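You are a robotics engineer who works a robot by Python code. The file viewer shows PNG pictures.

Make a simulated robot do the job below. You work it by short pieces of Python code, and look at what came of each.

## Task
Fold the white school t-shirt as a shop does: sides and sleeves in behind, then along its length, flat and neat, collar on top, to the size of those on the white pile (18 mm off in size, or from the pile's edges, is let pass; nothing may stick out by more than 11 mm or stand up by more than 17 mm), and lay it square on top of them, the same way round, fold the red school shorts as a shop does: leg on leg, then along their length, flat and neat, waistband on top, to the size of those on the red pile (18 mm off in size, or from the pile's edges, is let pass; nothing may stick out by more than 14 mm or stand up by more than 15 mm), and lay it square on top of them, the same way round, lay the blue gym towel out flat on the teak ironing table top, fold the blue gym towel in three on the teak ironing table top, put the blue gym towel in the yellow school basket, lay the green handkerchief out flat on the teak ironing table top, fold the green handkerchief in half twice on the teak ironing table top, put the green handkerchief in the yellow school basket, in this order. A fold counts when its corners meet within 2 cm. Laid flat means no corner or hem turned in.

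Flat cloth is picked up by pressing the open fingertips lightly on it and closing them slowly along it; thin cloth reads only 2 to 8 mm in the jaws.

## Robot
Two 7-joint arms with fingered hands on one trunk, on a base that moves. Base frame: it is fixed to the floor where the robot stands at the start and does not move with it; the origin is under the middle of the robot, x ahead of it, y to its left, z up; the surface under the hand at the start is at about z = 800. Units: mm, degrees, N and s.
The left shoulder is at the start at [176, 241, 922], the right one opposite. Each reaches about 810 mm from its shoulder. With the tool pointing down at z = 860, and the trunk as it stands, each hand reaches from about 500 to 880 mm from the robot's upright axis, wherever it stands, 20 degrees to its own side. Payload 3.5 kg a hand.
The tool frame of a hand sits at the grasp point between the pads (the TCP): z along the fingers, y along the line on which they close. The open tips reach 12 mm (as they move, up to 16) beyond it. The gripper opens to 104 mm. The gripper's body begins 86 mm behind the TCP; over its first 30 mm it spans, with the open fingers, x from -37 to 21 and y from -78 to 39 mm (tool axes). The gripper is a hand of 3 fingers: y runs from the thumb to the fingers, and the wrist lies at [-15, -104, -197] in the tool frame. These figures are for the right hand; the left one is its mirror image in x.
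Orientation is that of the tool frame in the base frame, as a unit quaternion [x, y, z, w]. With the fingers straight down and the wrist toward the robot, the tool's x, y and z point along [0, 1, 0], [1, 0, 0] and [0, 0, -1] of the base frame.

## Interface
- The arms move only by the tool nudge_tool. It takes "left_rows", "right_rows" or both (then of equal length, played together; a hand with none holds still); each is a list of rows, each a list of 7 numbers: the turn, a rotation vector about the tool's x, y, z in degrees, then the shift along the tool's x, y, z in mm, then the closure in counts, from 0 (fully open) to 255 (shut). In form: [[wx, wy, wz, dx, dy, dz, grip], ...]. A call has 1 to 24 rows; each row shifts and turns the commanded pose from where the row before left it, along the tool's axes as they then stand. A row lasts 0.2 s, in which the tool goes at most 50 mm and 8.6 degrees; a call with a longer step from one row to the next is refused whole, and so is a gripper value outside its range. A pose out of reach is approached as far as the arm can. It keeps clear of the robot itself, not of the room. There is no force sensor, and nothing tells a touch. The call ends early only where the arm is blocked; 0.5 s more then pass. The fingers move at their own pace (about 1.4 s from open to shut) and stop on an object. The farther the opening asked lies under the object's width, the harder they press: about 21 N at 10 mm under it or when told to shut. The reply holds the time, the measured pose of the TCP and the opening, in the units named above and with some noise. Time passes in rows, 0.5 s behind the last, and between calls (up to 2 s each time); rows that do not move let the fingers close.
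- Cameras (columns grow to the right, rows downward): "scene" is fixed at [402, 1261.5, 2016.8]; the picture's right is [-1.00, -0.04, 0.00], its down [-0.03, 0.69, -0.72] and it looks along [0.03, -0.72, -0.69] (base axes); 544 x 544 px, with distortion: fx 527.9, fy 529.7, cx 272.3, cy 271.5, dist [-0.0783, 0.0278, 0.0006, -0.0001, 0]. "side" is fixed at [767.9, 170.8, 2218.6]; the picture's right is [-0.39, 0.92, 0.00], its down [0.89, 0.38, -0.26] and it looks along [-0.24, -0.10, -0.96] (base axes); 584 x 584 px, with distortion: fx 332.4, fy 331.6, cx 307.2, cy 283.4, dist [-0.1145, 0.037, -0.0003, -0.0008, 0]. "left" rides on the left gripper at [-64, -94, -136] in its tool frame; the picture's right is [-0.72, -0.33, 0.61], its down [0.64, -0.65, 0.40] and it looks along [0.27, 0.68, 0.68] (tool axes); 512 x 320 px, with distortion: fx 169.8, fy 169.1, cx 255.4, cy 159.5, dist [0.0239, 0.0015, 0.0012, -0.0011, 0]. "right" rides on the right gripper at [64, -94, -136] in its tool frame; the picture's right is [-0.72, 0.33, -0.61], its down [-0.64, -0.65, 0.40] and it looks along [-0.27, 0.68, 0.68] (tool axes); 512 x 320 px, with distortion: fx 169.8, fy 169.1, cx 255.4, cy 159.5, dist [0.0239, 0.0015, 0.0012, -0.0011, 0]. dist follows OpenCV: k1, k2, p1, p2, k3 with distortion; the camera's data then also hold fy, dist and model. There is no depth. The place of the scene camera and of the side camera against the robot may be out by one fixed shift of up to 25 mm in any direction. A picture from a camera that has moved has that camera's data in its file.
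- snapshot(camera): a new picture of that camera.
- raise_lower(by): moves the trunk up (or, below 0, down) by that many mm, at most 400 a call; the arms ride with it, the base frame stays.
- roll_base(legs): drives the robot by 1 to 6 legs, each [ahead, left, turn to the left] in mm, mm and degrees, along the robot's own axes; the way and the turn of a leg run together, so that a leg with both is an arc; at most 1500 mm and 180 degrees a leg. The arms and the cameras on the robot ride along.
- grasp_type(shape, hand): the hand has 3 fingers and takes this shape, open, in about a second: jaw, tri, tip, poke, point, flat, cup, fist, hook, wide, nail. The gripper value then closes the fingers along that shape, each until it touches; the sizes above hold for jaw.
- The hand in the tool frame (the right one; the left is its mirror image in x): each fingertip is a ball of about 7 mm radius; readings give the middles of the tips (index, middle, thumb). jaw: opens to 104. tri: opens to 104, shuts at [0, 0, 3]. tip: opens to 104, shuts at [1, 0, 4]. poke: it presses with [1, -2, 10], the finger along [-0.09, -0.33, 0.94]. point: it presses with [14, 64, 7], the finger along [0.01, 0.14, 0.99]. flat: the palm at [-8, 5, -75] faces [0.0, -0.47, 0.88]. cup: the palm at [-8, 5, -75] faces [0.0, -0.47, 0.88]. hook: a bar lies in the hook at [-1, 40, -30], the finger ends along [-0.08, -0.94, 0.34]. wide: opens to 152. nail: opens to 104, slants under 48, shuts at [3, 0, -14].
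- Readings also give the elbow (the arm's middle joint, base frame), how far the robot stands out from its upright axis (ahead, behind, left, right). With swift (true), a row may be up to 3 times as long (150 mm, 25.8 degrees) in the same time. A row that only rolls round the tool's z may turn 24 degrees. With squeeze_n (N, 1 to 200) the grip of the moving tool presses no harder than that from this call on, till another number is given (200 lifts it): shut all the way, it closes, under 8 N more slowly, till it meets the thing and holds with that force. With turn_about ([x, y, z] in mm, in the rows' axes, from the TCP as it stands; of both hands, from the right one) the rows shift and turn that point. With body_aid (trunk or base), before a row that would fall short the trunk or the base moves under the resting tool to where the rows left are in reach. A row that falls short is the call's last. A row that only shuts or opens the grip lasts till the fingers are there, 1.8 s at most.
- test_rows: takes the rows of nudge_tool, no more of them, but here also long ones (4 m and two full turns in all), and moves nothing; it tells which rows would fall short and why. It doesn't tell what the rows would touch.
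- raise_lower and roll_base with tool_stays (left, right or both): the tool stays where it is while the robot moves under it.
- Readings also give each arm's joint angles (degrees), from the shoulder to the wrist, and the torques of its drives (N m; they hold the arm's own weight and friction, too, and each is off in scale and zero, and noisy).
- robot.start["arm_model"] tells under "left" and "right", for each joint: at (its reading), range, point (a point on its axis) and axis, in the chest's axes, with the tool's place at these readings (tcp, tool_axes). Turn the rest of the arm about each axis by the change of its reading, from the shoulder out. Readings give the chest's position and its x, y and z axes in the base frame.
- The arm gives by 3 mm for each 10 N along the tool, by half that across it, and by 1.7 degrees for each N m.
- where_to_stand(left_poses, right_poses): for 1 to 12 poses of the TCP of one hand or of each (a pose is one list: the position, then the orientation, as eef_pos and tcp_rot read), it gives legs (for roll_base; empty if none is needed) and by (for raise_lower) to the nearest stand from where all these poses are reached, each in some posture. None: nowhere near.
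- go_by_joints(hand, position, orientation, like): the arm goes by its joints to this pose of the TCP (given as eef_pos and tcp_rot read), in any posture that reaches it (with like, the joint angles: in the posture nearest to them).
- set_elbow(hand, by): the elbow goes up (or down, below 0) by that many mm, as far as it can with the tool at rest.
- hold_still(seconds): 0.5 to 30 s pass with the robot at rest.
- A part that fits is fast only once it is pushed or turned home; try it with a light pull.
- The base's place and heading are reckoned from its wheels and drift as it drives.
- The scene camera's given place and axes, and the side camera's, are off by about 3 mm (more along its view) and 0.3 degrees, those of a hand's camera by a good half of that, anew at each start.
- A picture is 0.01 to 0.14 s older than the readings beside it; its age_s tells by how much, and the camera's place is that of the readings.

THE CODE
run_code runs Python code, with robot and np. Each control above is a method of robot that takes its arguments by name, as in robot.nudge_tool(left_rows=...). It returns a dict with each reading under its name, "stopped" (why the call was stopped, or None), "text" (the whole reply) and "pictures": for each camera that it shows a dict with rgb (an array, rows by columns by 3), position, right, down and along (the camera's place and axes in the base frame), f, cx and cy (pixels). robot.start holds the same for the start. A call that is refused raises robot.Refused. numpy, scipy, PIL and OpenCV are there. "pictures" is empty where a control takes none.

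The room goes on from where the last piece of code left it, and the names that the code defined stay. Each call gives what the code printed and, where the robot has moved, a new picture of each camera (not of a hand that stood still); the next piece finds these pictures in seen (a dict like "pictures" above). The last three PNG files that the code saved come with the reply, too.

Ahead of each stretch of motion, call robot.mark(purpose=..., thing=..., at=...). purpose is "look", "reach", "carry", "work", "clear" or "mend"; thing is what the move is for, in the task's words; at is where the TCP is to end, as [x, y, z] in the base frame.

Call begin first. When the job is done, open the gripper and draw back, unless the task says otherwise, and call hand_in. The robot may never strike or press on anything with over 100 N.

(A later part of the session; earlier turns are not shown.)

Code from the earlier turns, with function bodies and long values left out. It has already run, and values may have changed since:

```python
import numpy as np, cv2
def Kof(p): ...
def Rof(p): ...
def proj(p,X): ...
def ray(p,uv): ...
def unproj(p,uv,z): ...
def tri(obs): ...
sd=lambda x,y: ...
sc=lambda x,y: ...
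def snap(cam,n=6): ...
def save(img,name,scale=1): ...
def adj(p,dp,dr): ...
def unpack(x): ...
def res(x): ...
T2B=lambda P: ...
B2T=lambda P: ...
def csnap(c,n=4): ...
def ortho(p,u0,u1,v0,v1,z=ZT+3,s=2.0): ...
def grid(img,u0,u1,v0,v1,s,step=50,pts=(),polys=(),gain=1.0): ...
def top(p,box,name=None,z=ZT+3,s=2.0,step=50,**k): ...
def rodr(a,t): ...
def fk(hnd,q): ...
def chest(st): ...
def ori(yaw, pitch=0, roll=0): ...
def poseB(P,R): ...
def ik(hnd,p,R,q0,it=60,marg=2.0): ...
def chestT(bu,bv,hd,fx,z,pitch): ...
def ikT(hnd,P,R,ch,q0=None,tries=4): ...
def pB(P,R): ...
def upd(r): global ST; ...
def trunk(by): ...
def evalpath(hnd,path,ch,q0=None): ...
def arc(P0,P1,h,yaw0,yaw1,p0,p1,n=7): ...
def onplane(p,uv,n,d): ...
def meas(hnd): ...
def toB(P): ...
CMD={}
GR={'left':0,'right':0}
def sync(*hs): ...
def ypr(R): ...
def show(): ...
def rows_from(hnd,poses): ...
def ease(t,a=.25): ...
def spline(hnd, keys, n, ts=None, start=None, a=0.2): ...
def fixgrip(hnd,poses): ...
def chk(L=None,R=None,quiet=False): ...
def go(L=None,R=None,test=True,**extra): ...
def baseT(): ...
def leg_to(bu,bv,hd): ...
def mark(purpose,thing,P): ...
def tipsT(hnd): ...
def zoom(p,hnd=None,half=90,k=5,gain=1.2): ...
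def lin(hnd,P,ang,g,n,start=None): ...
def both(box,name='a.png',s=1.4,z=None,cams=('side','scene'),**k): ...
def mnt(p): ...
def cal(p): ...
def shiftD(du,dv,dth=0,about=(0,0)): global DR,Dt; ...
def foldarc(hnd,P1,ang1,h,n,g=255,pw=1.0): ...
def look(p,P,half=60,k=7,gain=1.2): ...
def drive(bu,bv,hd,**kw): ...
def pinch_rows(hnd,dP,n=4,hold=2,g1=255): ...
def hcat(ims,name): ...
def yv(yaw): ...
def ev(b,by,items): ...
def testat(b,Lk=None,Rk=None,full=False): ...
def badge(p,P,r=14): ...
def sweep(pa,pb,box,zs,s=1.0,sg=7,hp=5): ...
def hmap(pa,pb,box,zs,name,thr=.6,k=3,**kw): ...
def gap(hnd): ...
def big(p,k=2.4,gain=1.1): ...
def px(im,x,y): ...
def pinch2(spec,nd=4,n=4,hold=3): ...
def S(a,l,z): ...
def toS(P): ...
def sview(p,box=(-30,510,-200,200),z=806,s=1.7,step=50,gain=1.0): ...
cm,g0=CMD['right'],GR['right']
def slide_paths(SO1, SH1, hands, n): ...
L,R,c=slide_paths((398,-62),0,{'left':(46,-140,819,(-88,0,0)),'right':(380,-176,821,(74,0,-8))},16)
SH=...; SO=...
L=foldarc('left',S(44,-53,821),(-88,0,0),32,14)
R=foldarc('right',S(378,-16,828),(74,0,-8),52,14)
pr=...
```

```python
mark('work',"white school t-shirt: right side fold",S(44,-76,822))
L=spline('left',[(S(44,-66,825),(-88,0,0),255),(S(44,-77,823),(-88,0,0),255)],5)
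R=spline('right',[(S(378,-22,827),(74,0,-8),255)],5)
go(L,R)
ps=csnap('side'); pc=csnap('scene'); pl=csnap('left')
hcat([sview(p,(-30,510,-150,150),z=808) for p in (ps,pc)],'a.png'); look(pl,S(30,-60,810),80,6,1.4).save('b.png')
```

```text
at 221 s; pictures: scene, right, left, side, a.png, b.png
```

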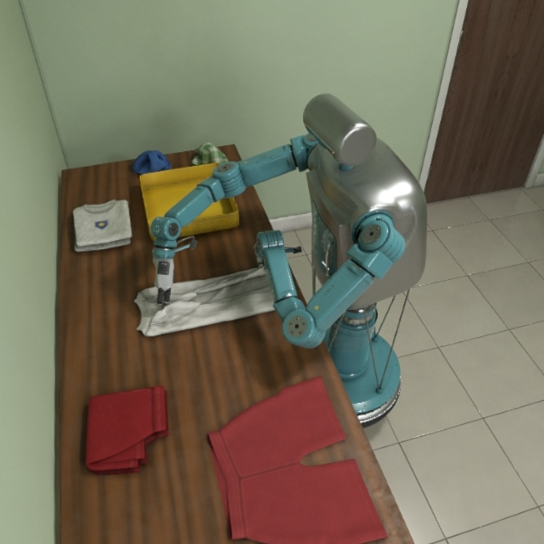

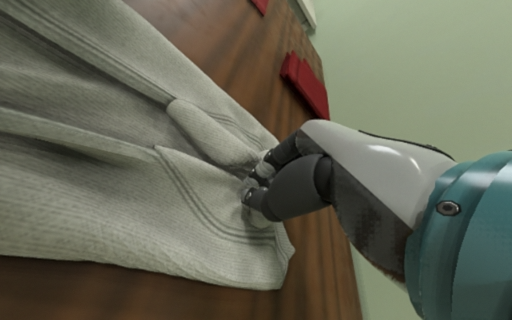

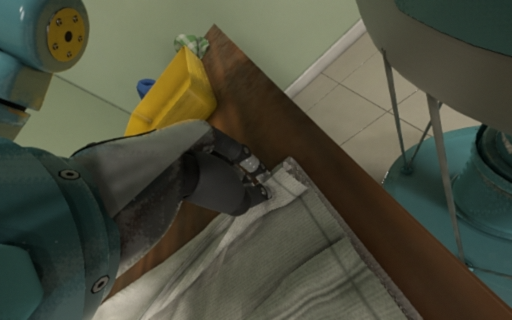

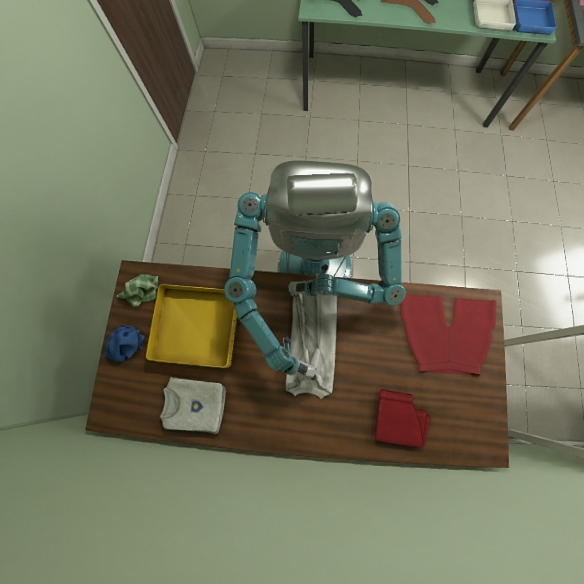

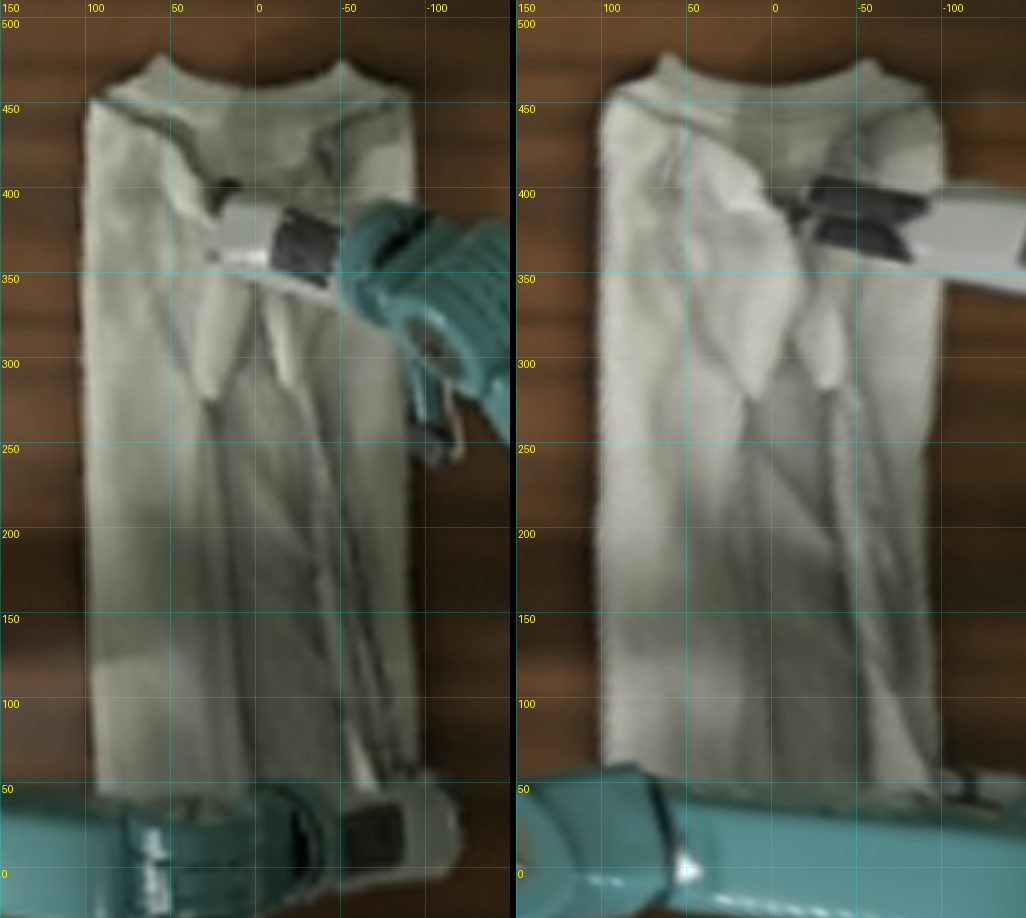

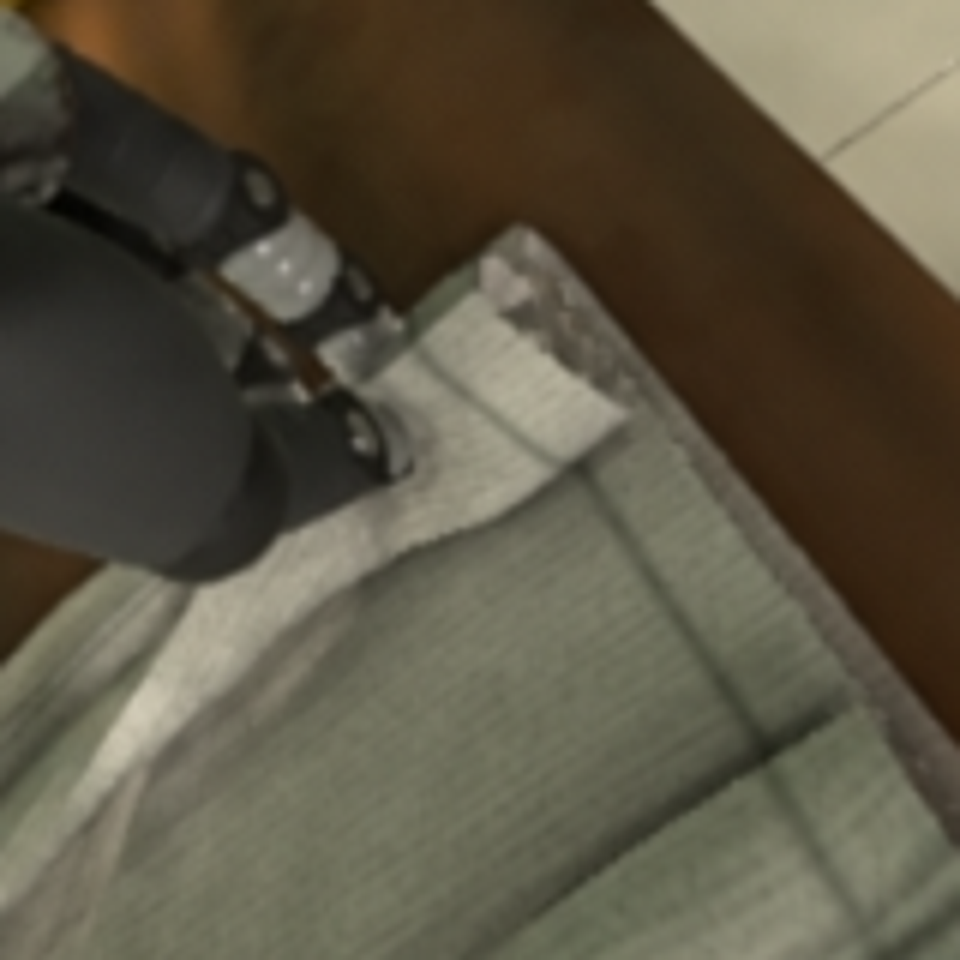

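```python
hcat([sview(pl,(-30,260,-140,110),z=z,s=3.4,step=20,gain=1.4) for z in (804,815)],'a.png'); show()
```

```text
left P [ 441.1 -137.4  822. ] ypr [-88.5  -0.5  -0.3] w 1.8 meas-cmd [-0.9  1.6 -1. ] tips [[-11.5, 9.1, 3.5], [11.2, 5.2, 2.0], [-3.5, -3.0, 1.0]] tipz [811.5 812.9 814. ]
     q [59.3, 18.1, -73.0, 122.5, 53.8, -74.5, 3.4] tau [7.18, -1.49, 4.75, 2.93, 0.02, 0.52, 0.11]
right P [775.6 -84.  826.9] ypr [74.   0.1 -7.8] w 1.2 meas-cmd [-0.4  0.  -0.1] tips [[4.5, 9.3, 3.6], [-12.6, 4.9, 2.1], [0.3, -2.6, 2.1]] tipz [815.7 819.5 817.8]
     q [85.1, 9.1, -78.4, 50.4, 90.1, -52.7, -43.3] tau [21.67, -0.87, 2.93, 2.23, 0.12, 0.52, 0.14]
at 221 s; pictures: a.png
```

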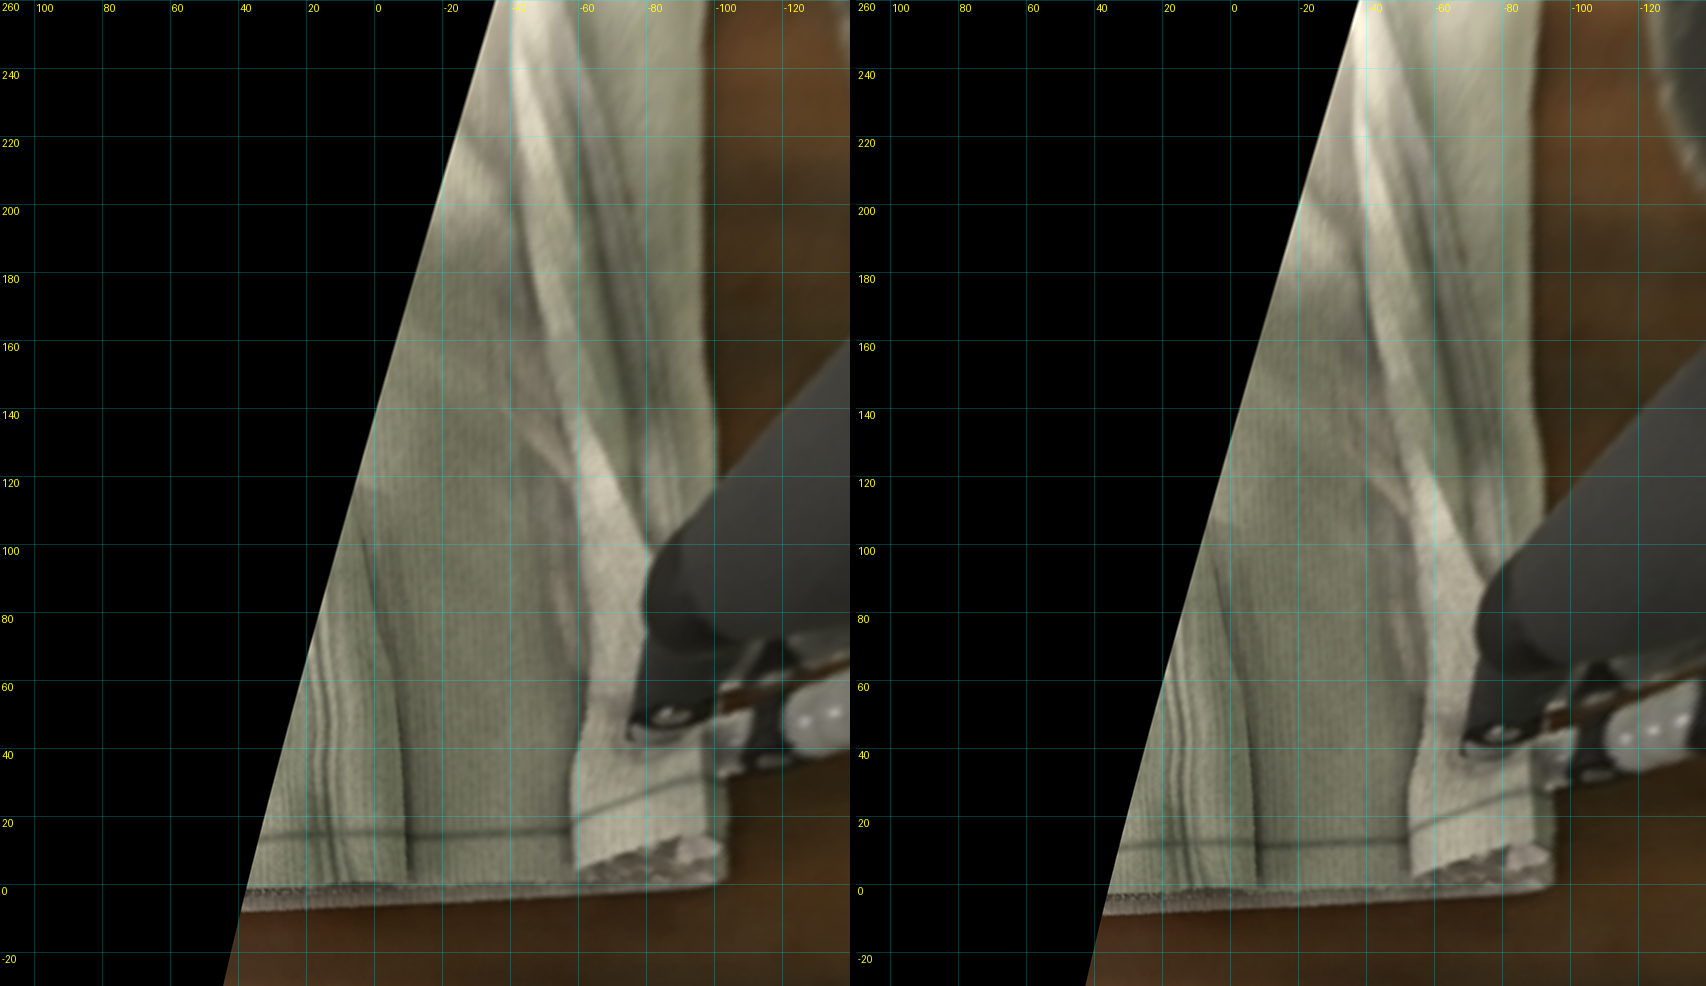

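```python
mark('clear',"white school t-shirt: right side",S(60,-5,870))
L=spline('left',[(S(44,-62,830),(-88,0,0),255),(S(44,-45,826),(-88,0,0),255)],4,a=0)
L+=spline('left',[(S(44,-36,825),(-88,0,0),200)],3,start=(L[-1][0],np.array([-88,0,0.]),255),a=0); L+=[L[-1]]
L+=spline('left',[(S(46,-14,825),(-88,0,0),200),(S(60,5,850),(-88,0,0),200),(S(110,40,890),(-84,0,0),200)],7,start=(L[-1][0],np.array([-88,0,0.]),200))
R=lin('right',S(378,-22,827),(74,0,-8),255,4)
R+=spline('right',[(S(378,-20,828),(74,0,-8),205)],3,start=(R[-1][0],np.array([74,0,-8.]),255),a=0); R+=[R[-1]]
R+=spline('right',[(S(378,-20,850),(72,0,-6),200),(S(370,-60,895),(60,0,-3),190)],7,start=(R[-1][0],np.array([74,0,-8.]),205))
if chk(L,R):
    go(L,R); show()
    pl=csnap('left'); pr=csnap('right'); ps=csnap('side'); pc=csnap('scene')
    hcat([sview(p,(-30,510,-150,150),z=808) for p in (ps,pc,pr)],'a.png')
    big(pl,1.8,1.3).save('b.png'); big(pr,2).save('c.png')
```

```text
left 15 max turn 1.7 max step 25.7
right 15 max turn 3.4 max step 16.6
every row is in reach
left fingertips at the last pose, as now bent (base frame): [[481.0, 126.0, 885.0], [500.0, 138.0, 887.0], [484.0, 140.0, 888.0]]
right fingertips at the last pose, as now bent (base frame): [[763.0, 134.0, 889.0], [778.0, 126.0, 892.0], [765.0, 122.0, 893.0]]
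left P [508.1 -21.7 889.8] ypr [-84.5  -0.   -0.2] w 22.4 meas-cmd [ 0.1  0.3 -0.2] tips [[-6.1, 18.3, 3.8], [10.7, 18.3, 4.2], [-0.5, -20.2, 2.5]] tipz [879.  878.5 880.3]
     q [65.9, 38.8, -58.6, 126.6, 76.5, -74.5, -7.2] tau [8.61, 1.88, 5.47, 2.07, 0.01, 0.52, 0.07]
right P [ 768.3 -121.6  893.6] ypr [60.1 -0.2 -2.9] w 26.7 meas-cmd [ 0.3  0.4 -1.4] tips [[7.2, 20.1, 3.9], [-10.6, 19.7, 3.8], [0.4, -21.2, 3.8]] tipz [882.3 883.3 882.8]
     q [90.8, 19.1, -77.7, 65.4, 85.6, -57.8, -18.5] tau [22.47, -1.06, 3.87, 1.44, 0.15, 0.55, 0.09]
at 225 s; pictures: scene, right, left, side, a.png, b.png, c.png
```

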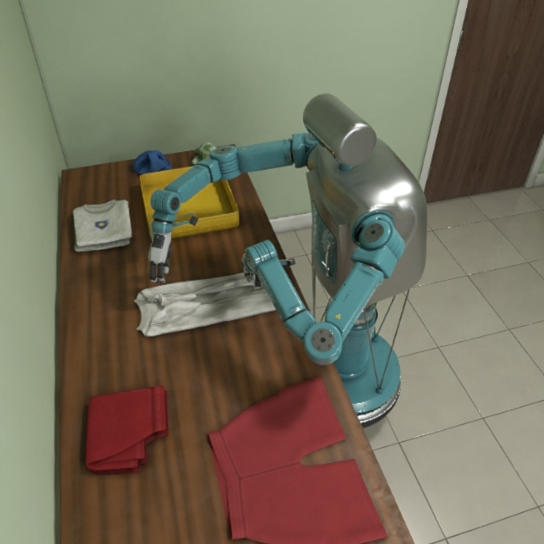

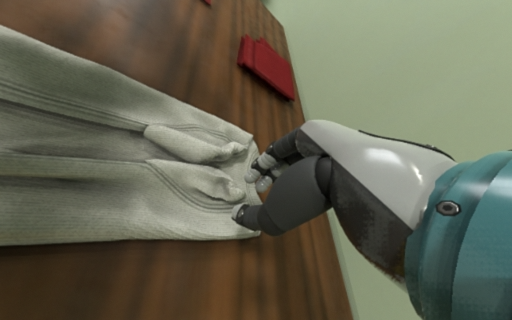

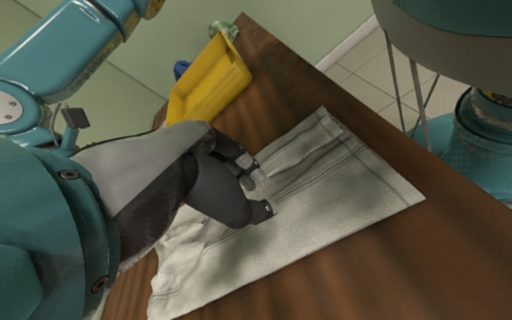

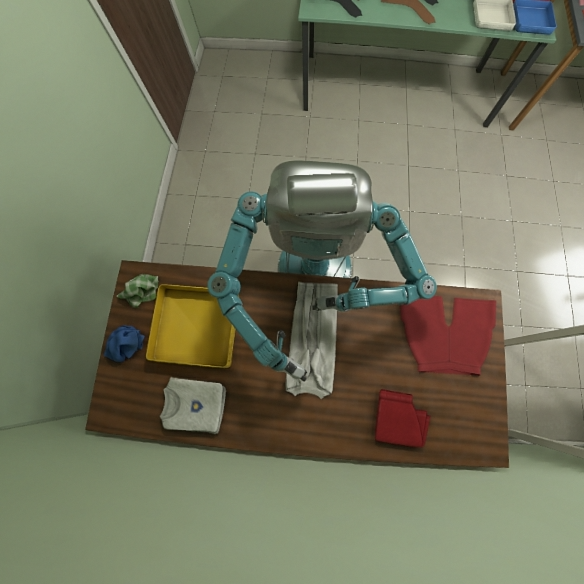

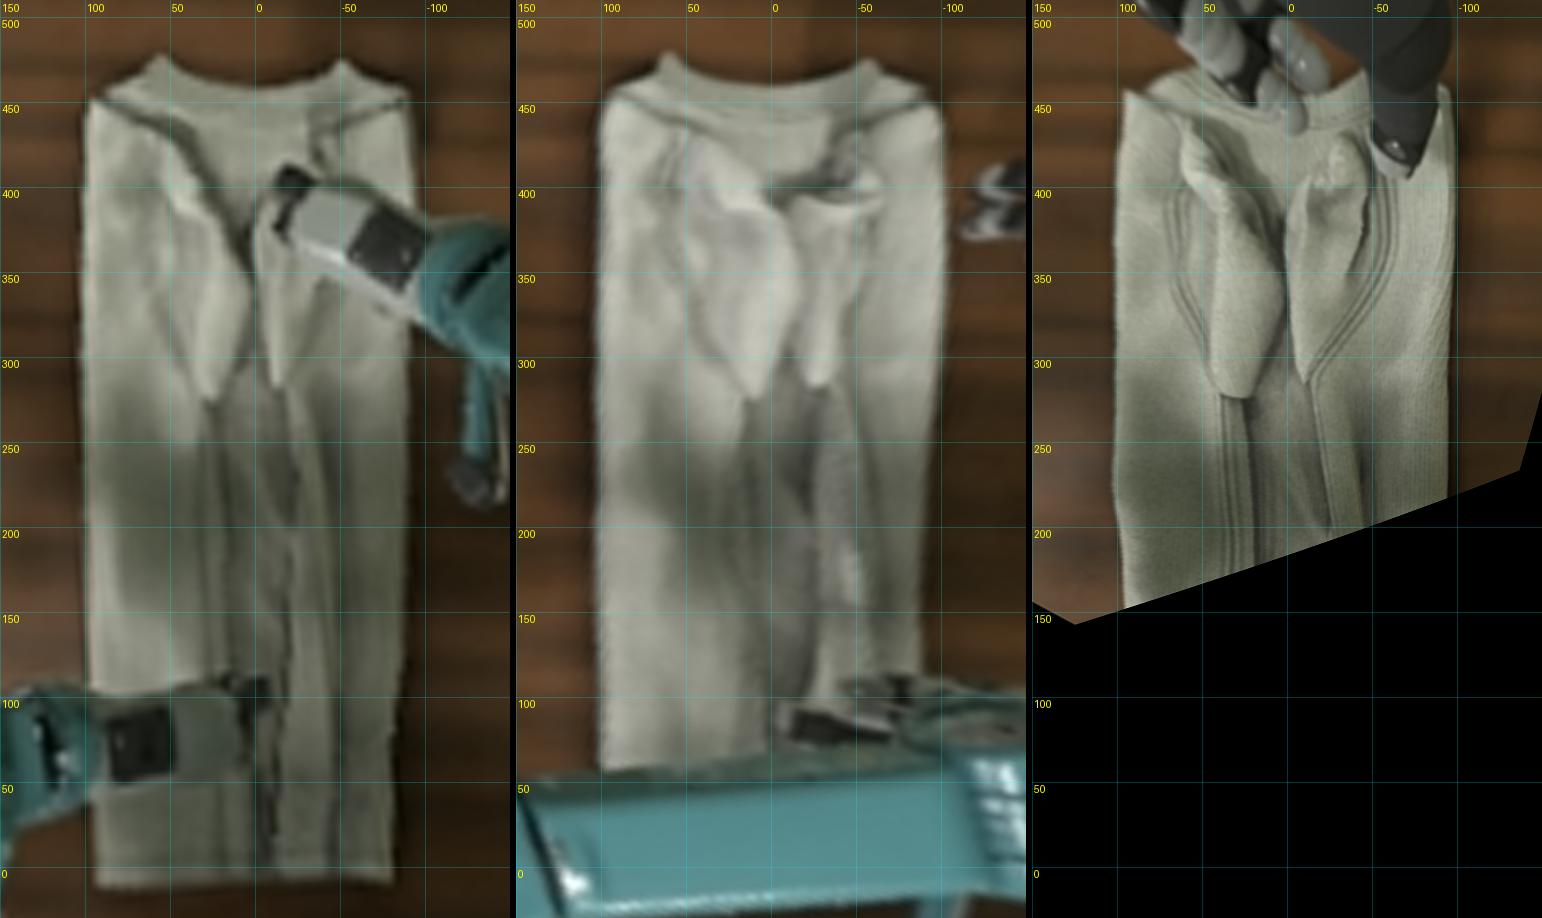

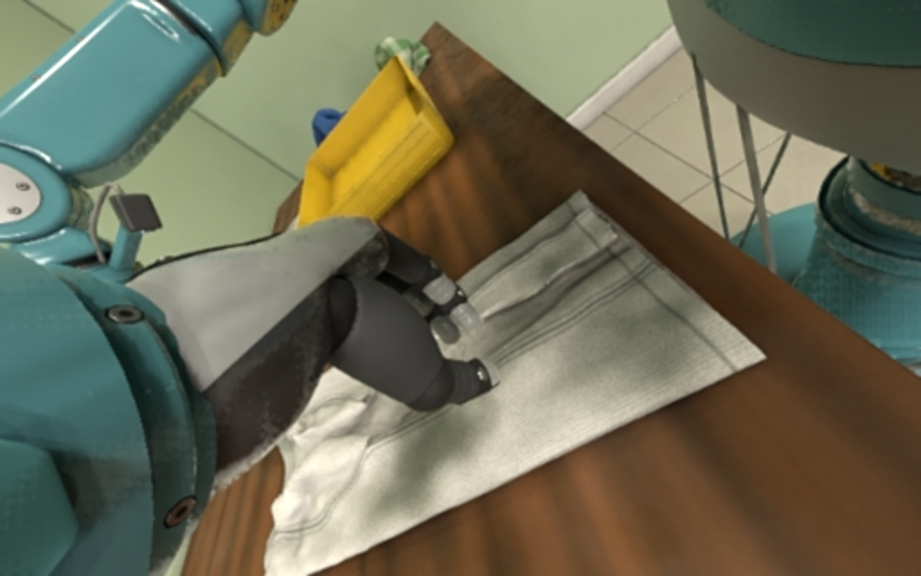

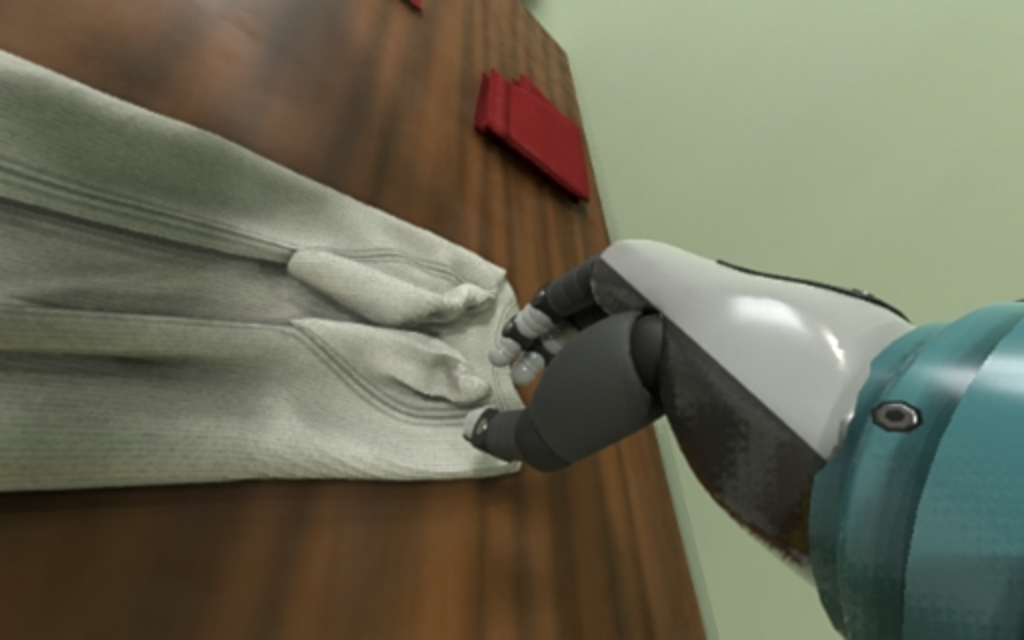

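```python
g1=hmap(pr,pc,(560,880,-175,55),np.arange(798,850,1.),None,k=3,hp=10,sg=6)
g2=hmap(pr,pl,(560,880,-175,55),np.arange(798,850,1.),None,k=3,hp=10,sg=6)
hcat([g1,g2],'a.png')
hcat([look(pr,S(370,0,815),60,8,1.2),look(pl,S(350,0,815),45,10,1.0)],'b.png')
```

```text
at 225 s; pictures: a.png, b.png
```

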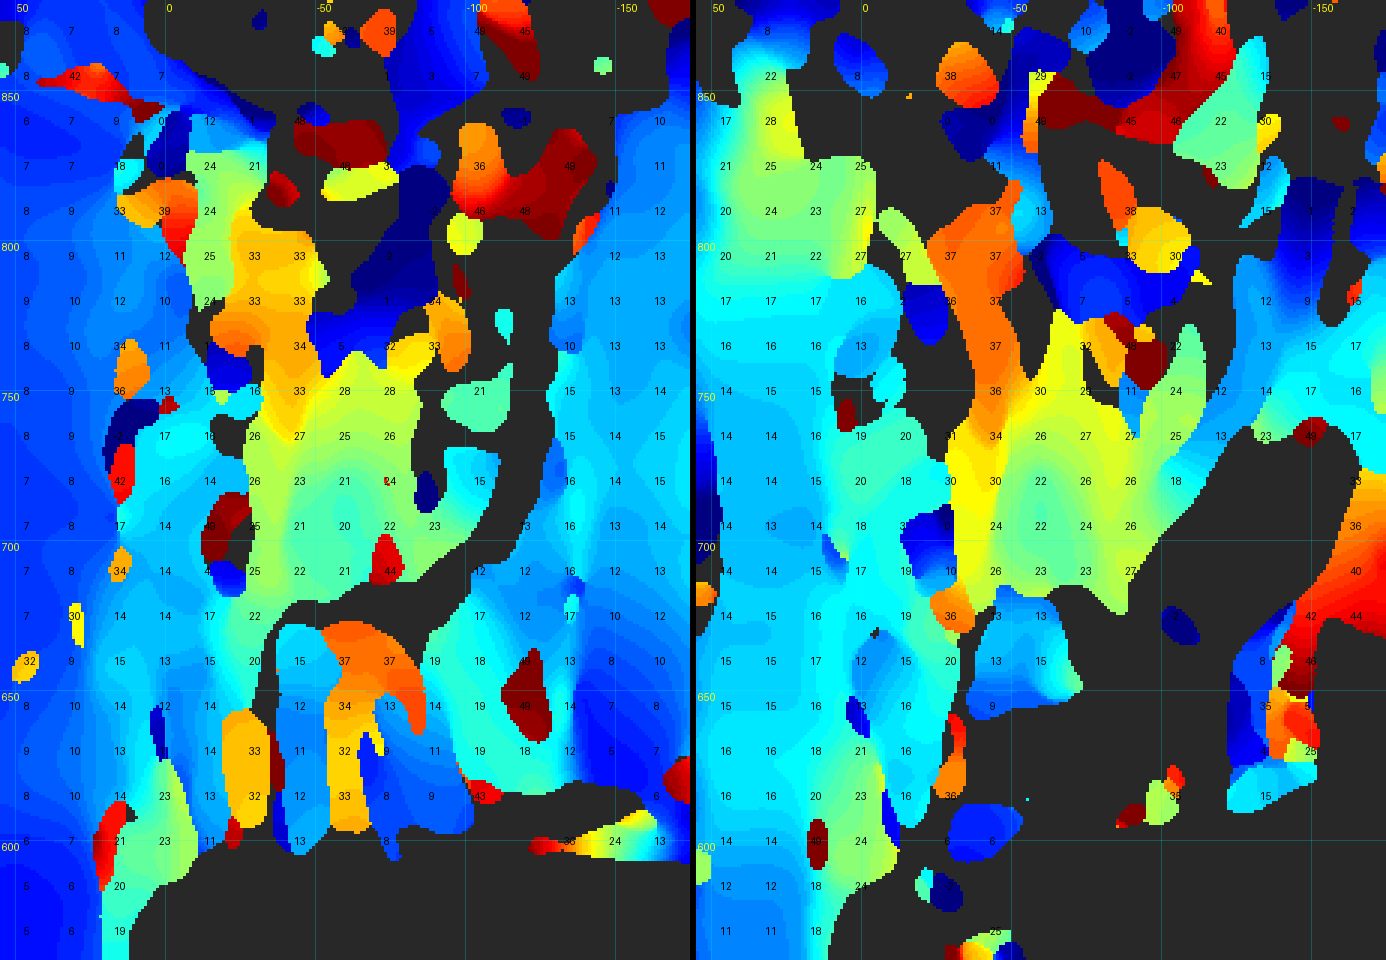

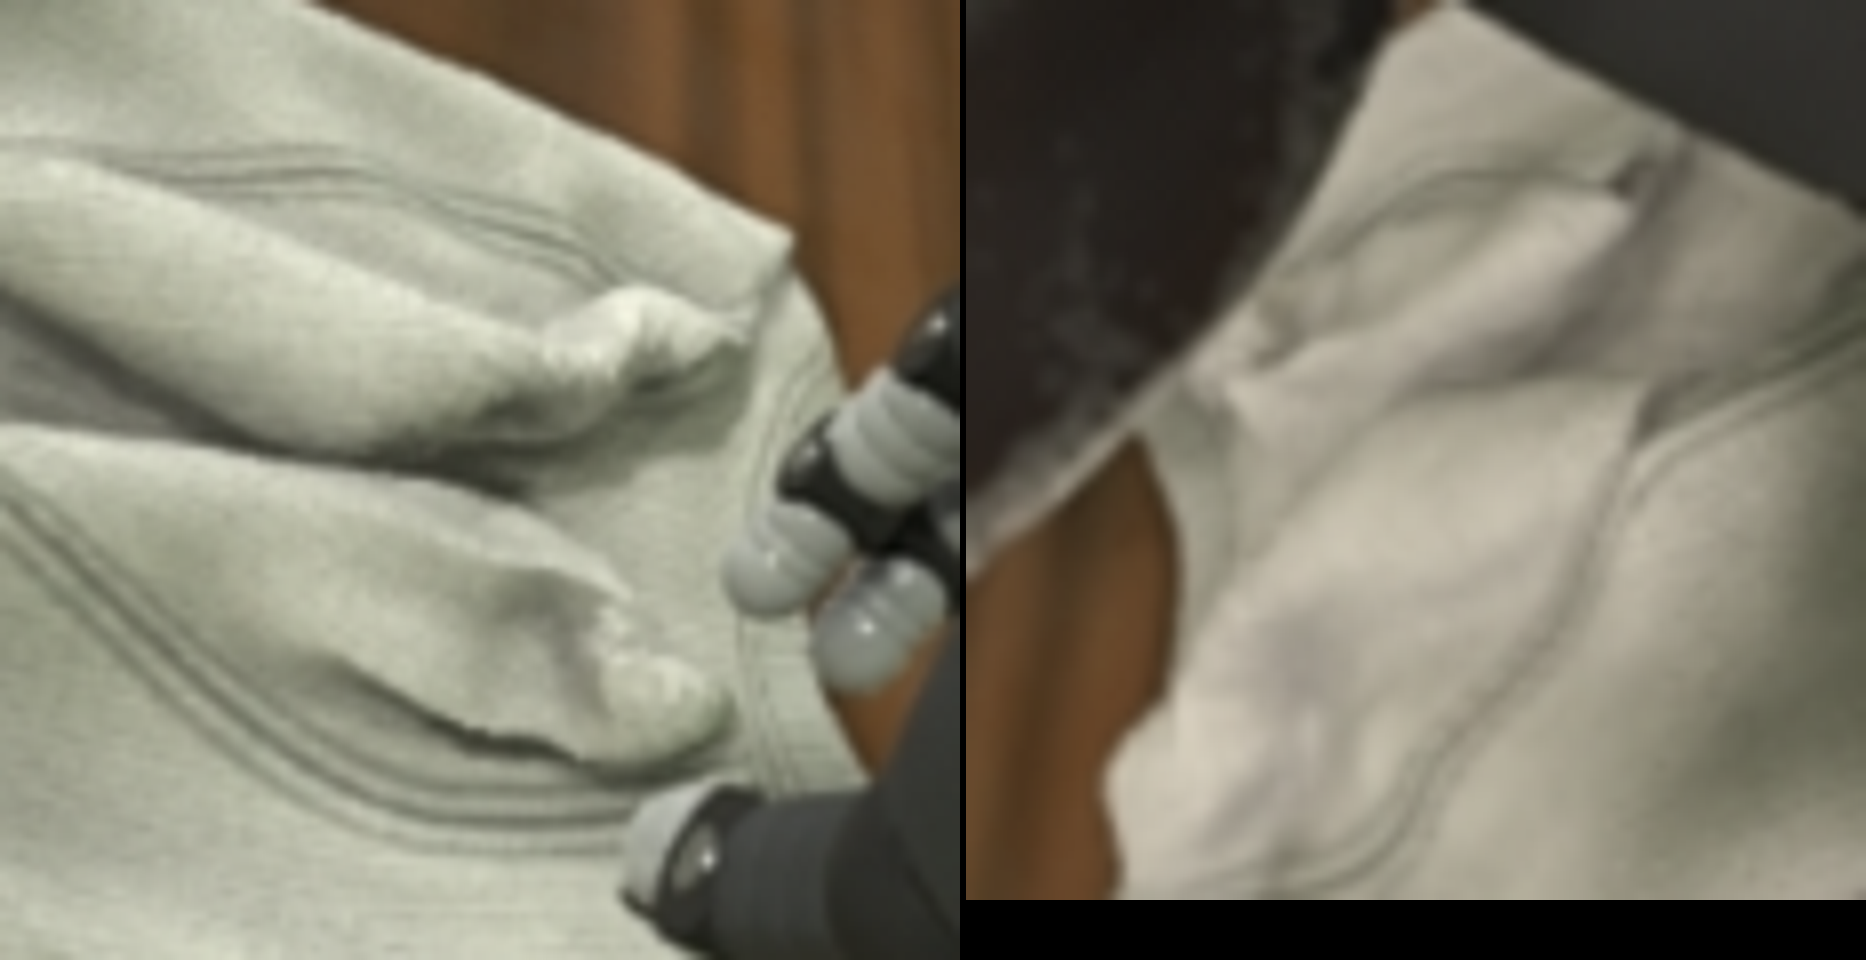

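```python
mark('work',"white school t-shirt: sleeve fold smoothed",S(425,-12,850))
R=spline('right',[(S(362,-50,860),(52,0,0),235),(S(366,-44,826),(48,0,0),235)],6)
R+=spline('right',[(S(395,-28,823),(48,0,0),235),(S(424,-12,823),(48,0,0),235),(S(428,-20,850),(46,0,0),235),(S(410,-65,885),(40,0,0),220)],12,start=(R[-1][0],np.array([48,0,0.]),235))
L=spline('left',[(S(220,110,905),(-70,0,0),220),(S(330,110,895),(-55,0,0),235)],18)
if chk(L,R):
    go(L,R); show()
    pl=csnap('left'); pr=csnap('right'); ps=csnap('side'); pc=csnap('scene')
    hcat([sview(p,(200,510,-130,130),z=815,s=2.4) for p in (pl,pr,ps)],'a.png')
    hcat([look(pl,S(370,0,815),60,8,1.1),look(pr,S(370,0,815),60,8,1.2)],'b.png')
    hmap(pr,pl,(620,880,-175,55),np.arange(798,850,1.),'c.png',k=3,hp=10,sg=6)
```

```text
left 18 max turn 2.3 max step 18.2
right 18 max turn 3.5 max step 19.8
every row is in reach
left fingertips at the last pose, as now bent (base frame): [[686.0, 257.0, 890.0], [697.0, 270.0, 890.0], [660.0, 285.0, 891.0]]
right fingertips at the last pose, as now bent (base frame): [[810.0, 152.0, 879.0], [825.0, 143.0, 879.0], [794.0, 114.0, 880.0]]
left P [728.9  45.3 893.5] ypr [-55.5  -0.3   0.2] w 7.9 meas-cmd [ 0.9 -2.7 -1.5] tips [[-5.8, 10.3, 4.0], [11.4, 11.1, 4.2], [-0.6, -12.0, 3.2]] tipz [882.4 882.3 883.4]
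     q [75.4, 31.7, -55.5, 84.0, 73.5, -70.6, -13.5] tau [12.72, 2.01, 6.16, 2.68, 0.04, 0.56, 0.11]
right P [ 806.2 -128.   883. ] ypr [40.1 -0.   0. ] w 12.5 meas-cmd [-1.8 -1.  -2. ] tips [[6.1, 13.8, 4.5], [-11.0, 14.1, 3.6], [0.1, -14.8, 3.5]] tipz [871.5 872.4 872.5]
     q [91.1, 14.9, -79.2, 57.4, 76.5, -54.4, 1.4] tau [22.09, -0.96, 3.42, 1.37, 0.06, 0.7, 0.09]
at 229 s; pictures: scene, right, left, side, a.png, b.png, c.png
```

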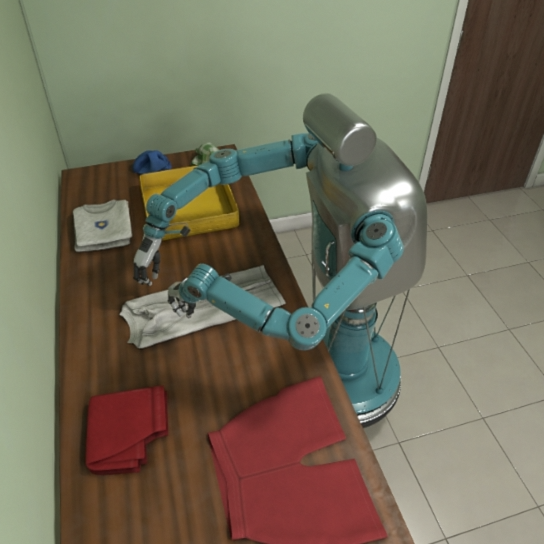

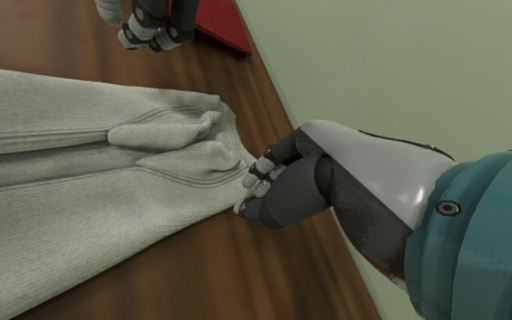

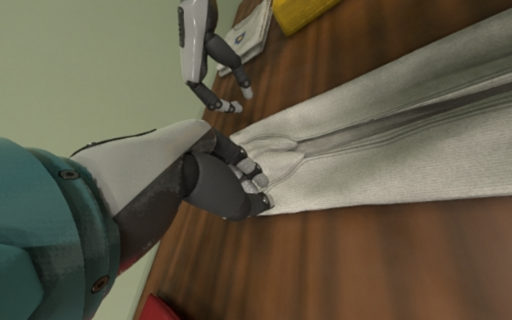

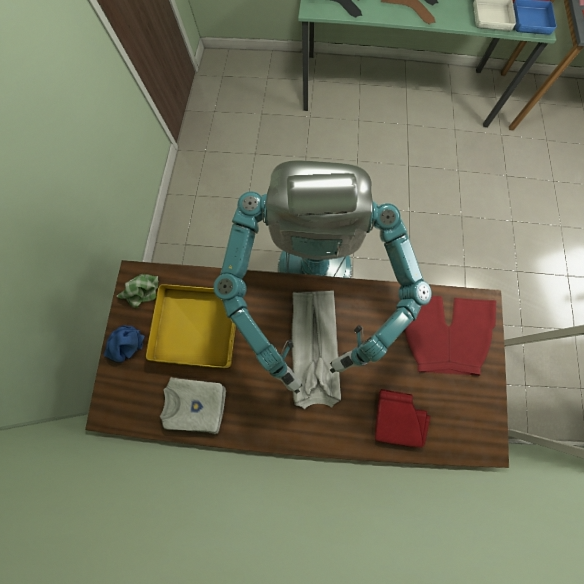

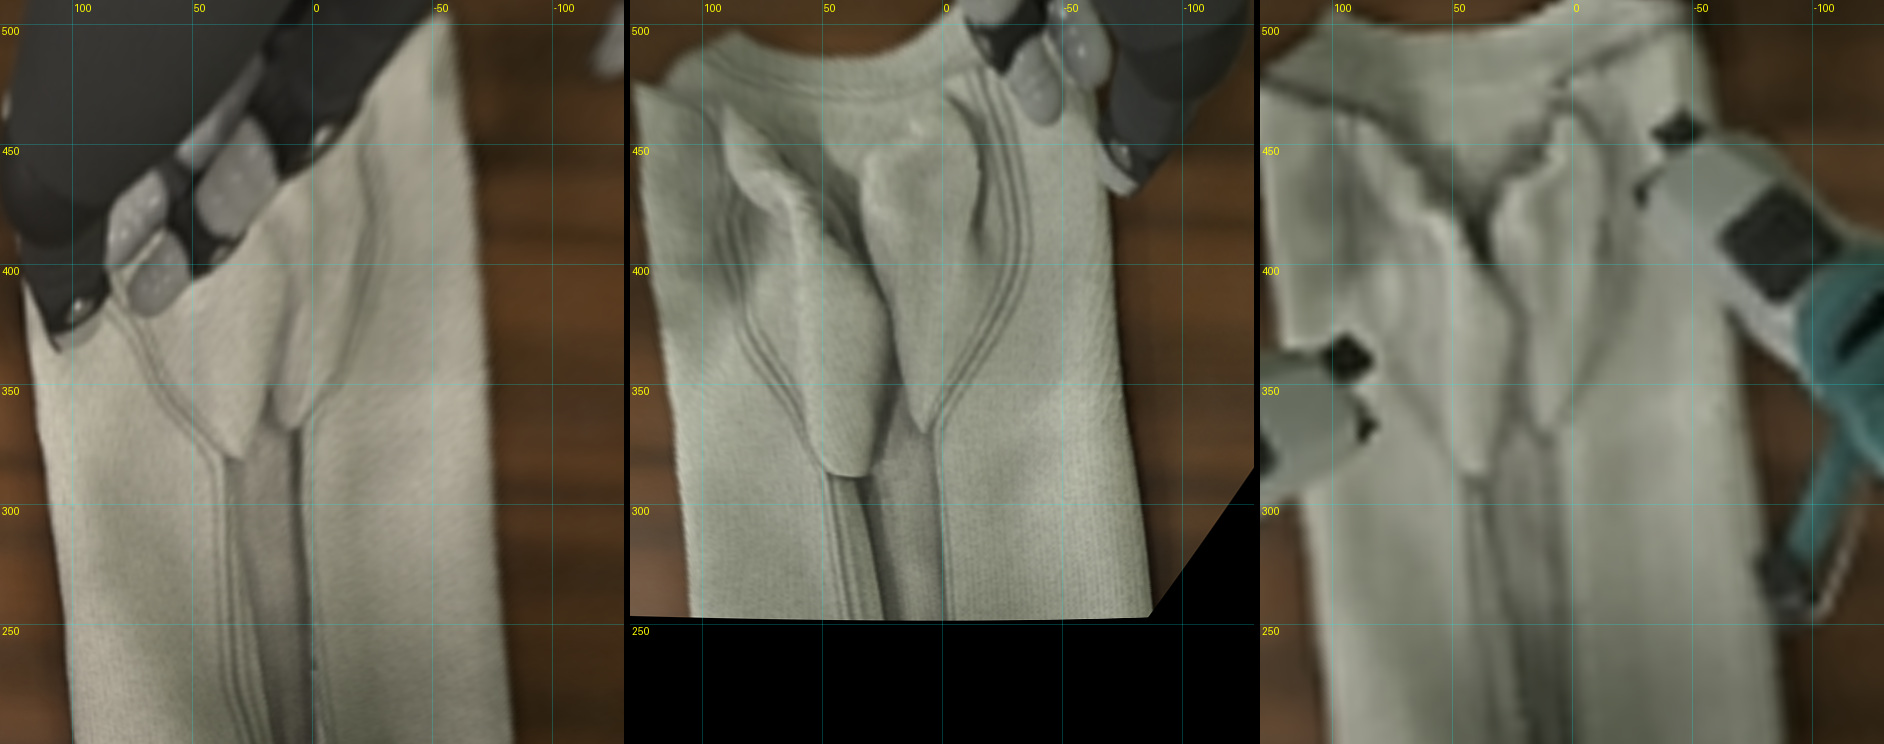

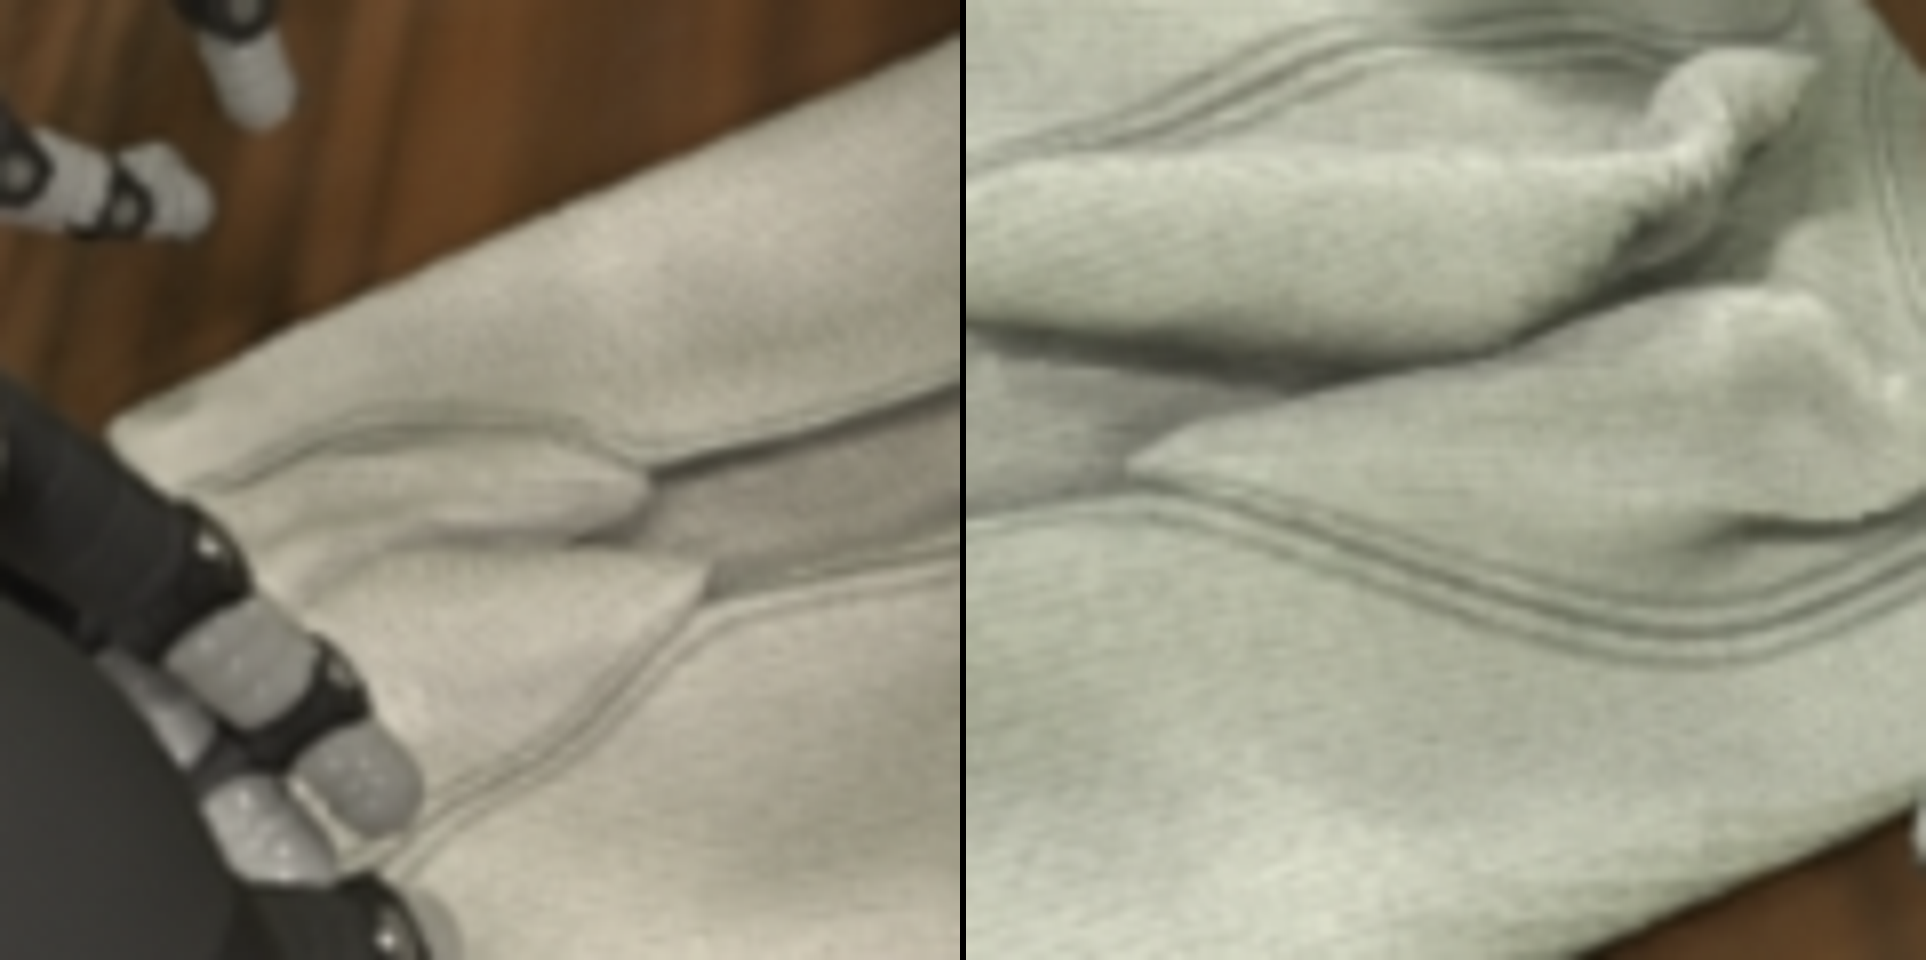

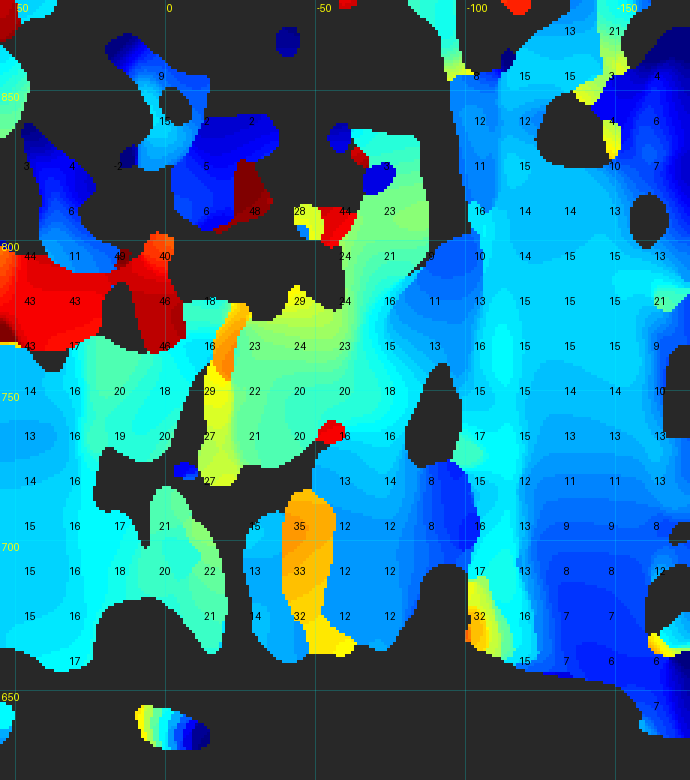

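```python
SO=np.array([441,-72.]); SH=6.0
hcat([sview(p,(-30,510,-150,150),z=808) for p in (ps,pc,pr)],'a.png')
hcat([sview(p,(260,500,-40,120),z=z,s=3.5,step=20) for p,z in ((pr,828),(ps,828),(pc,828))],'b.png')
```

```text
at 229 s; pictures: a.png, b.png
```

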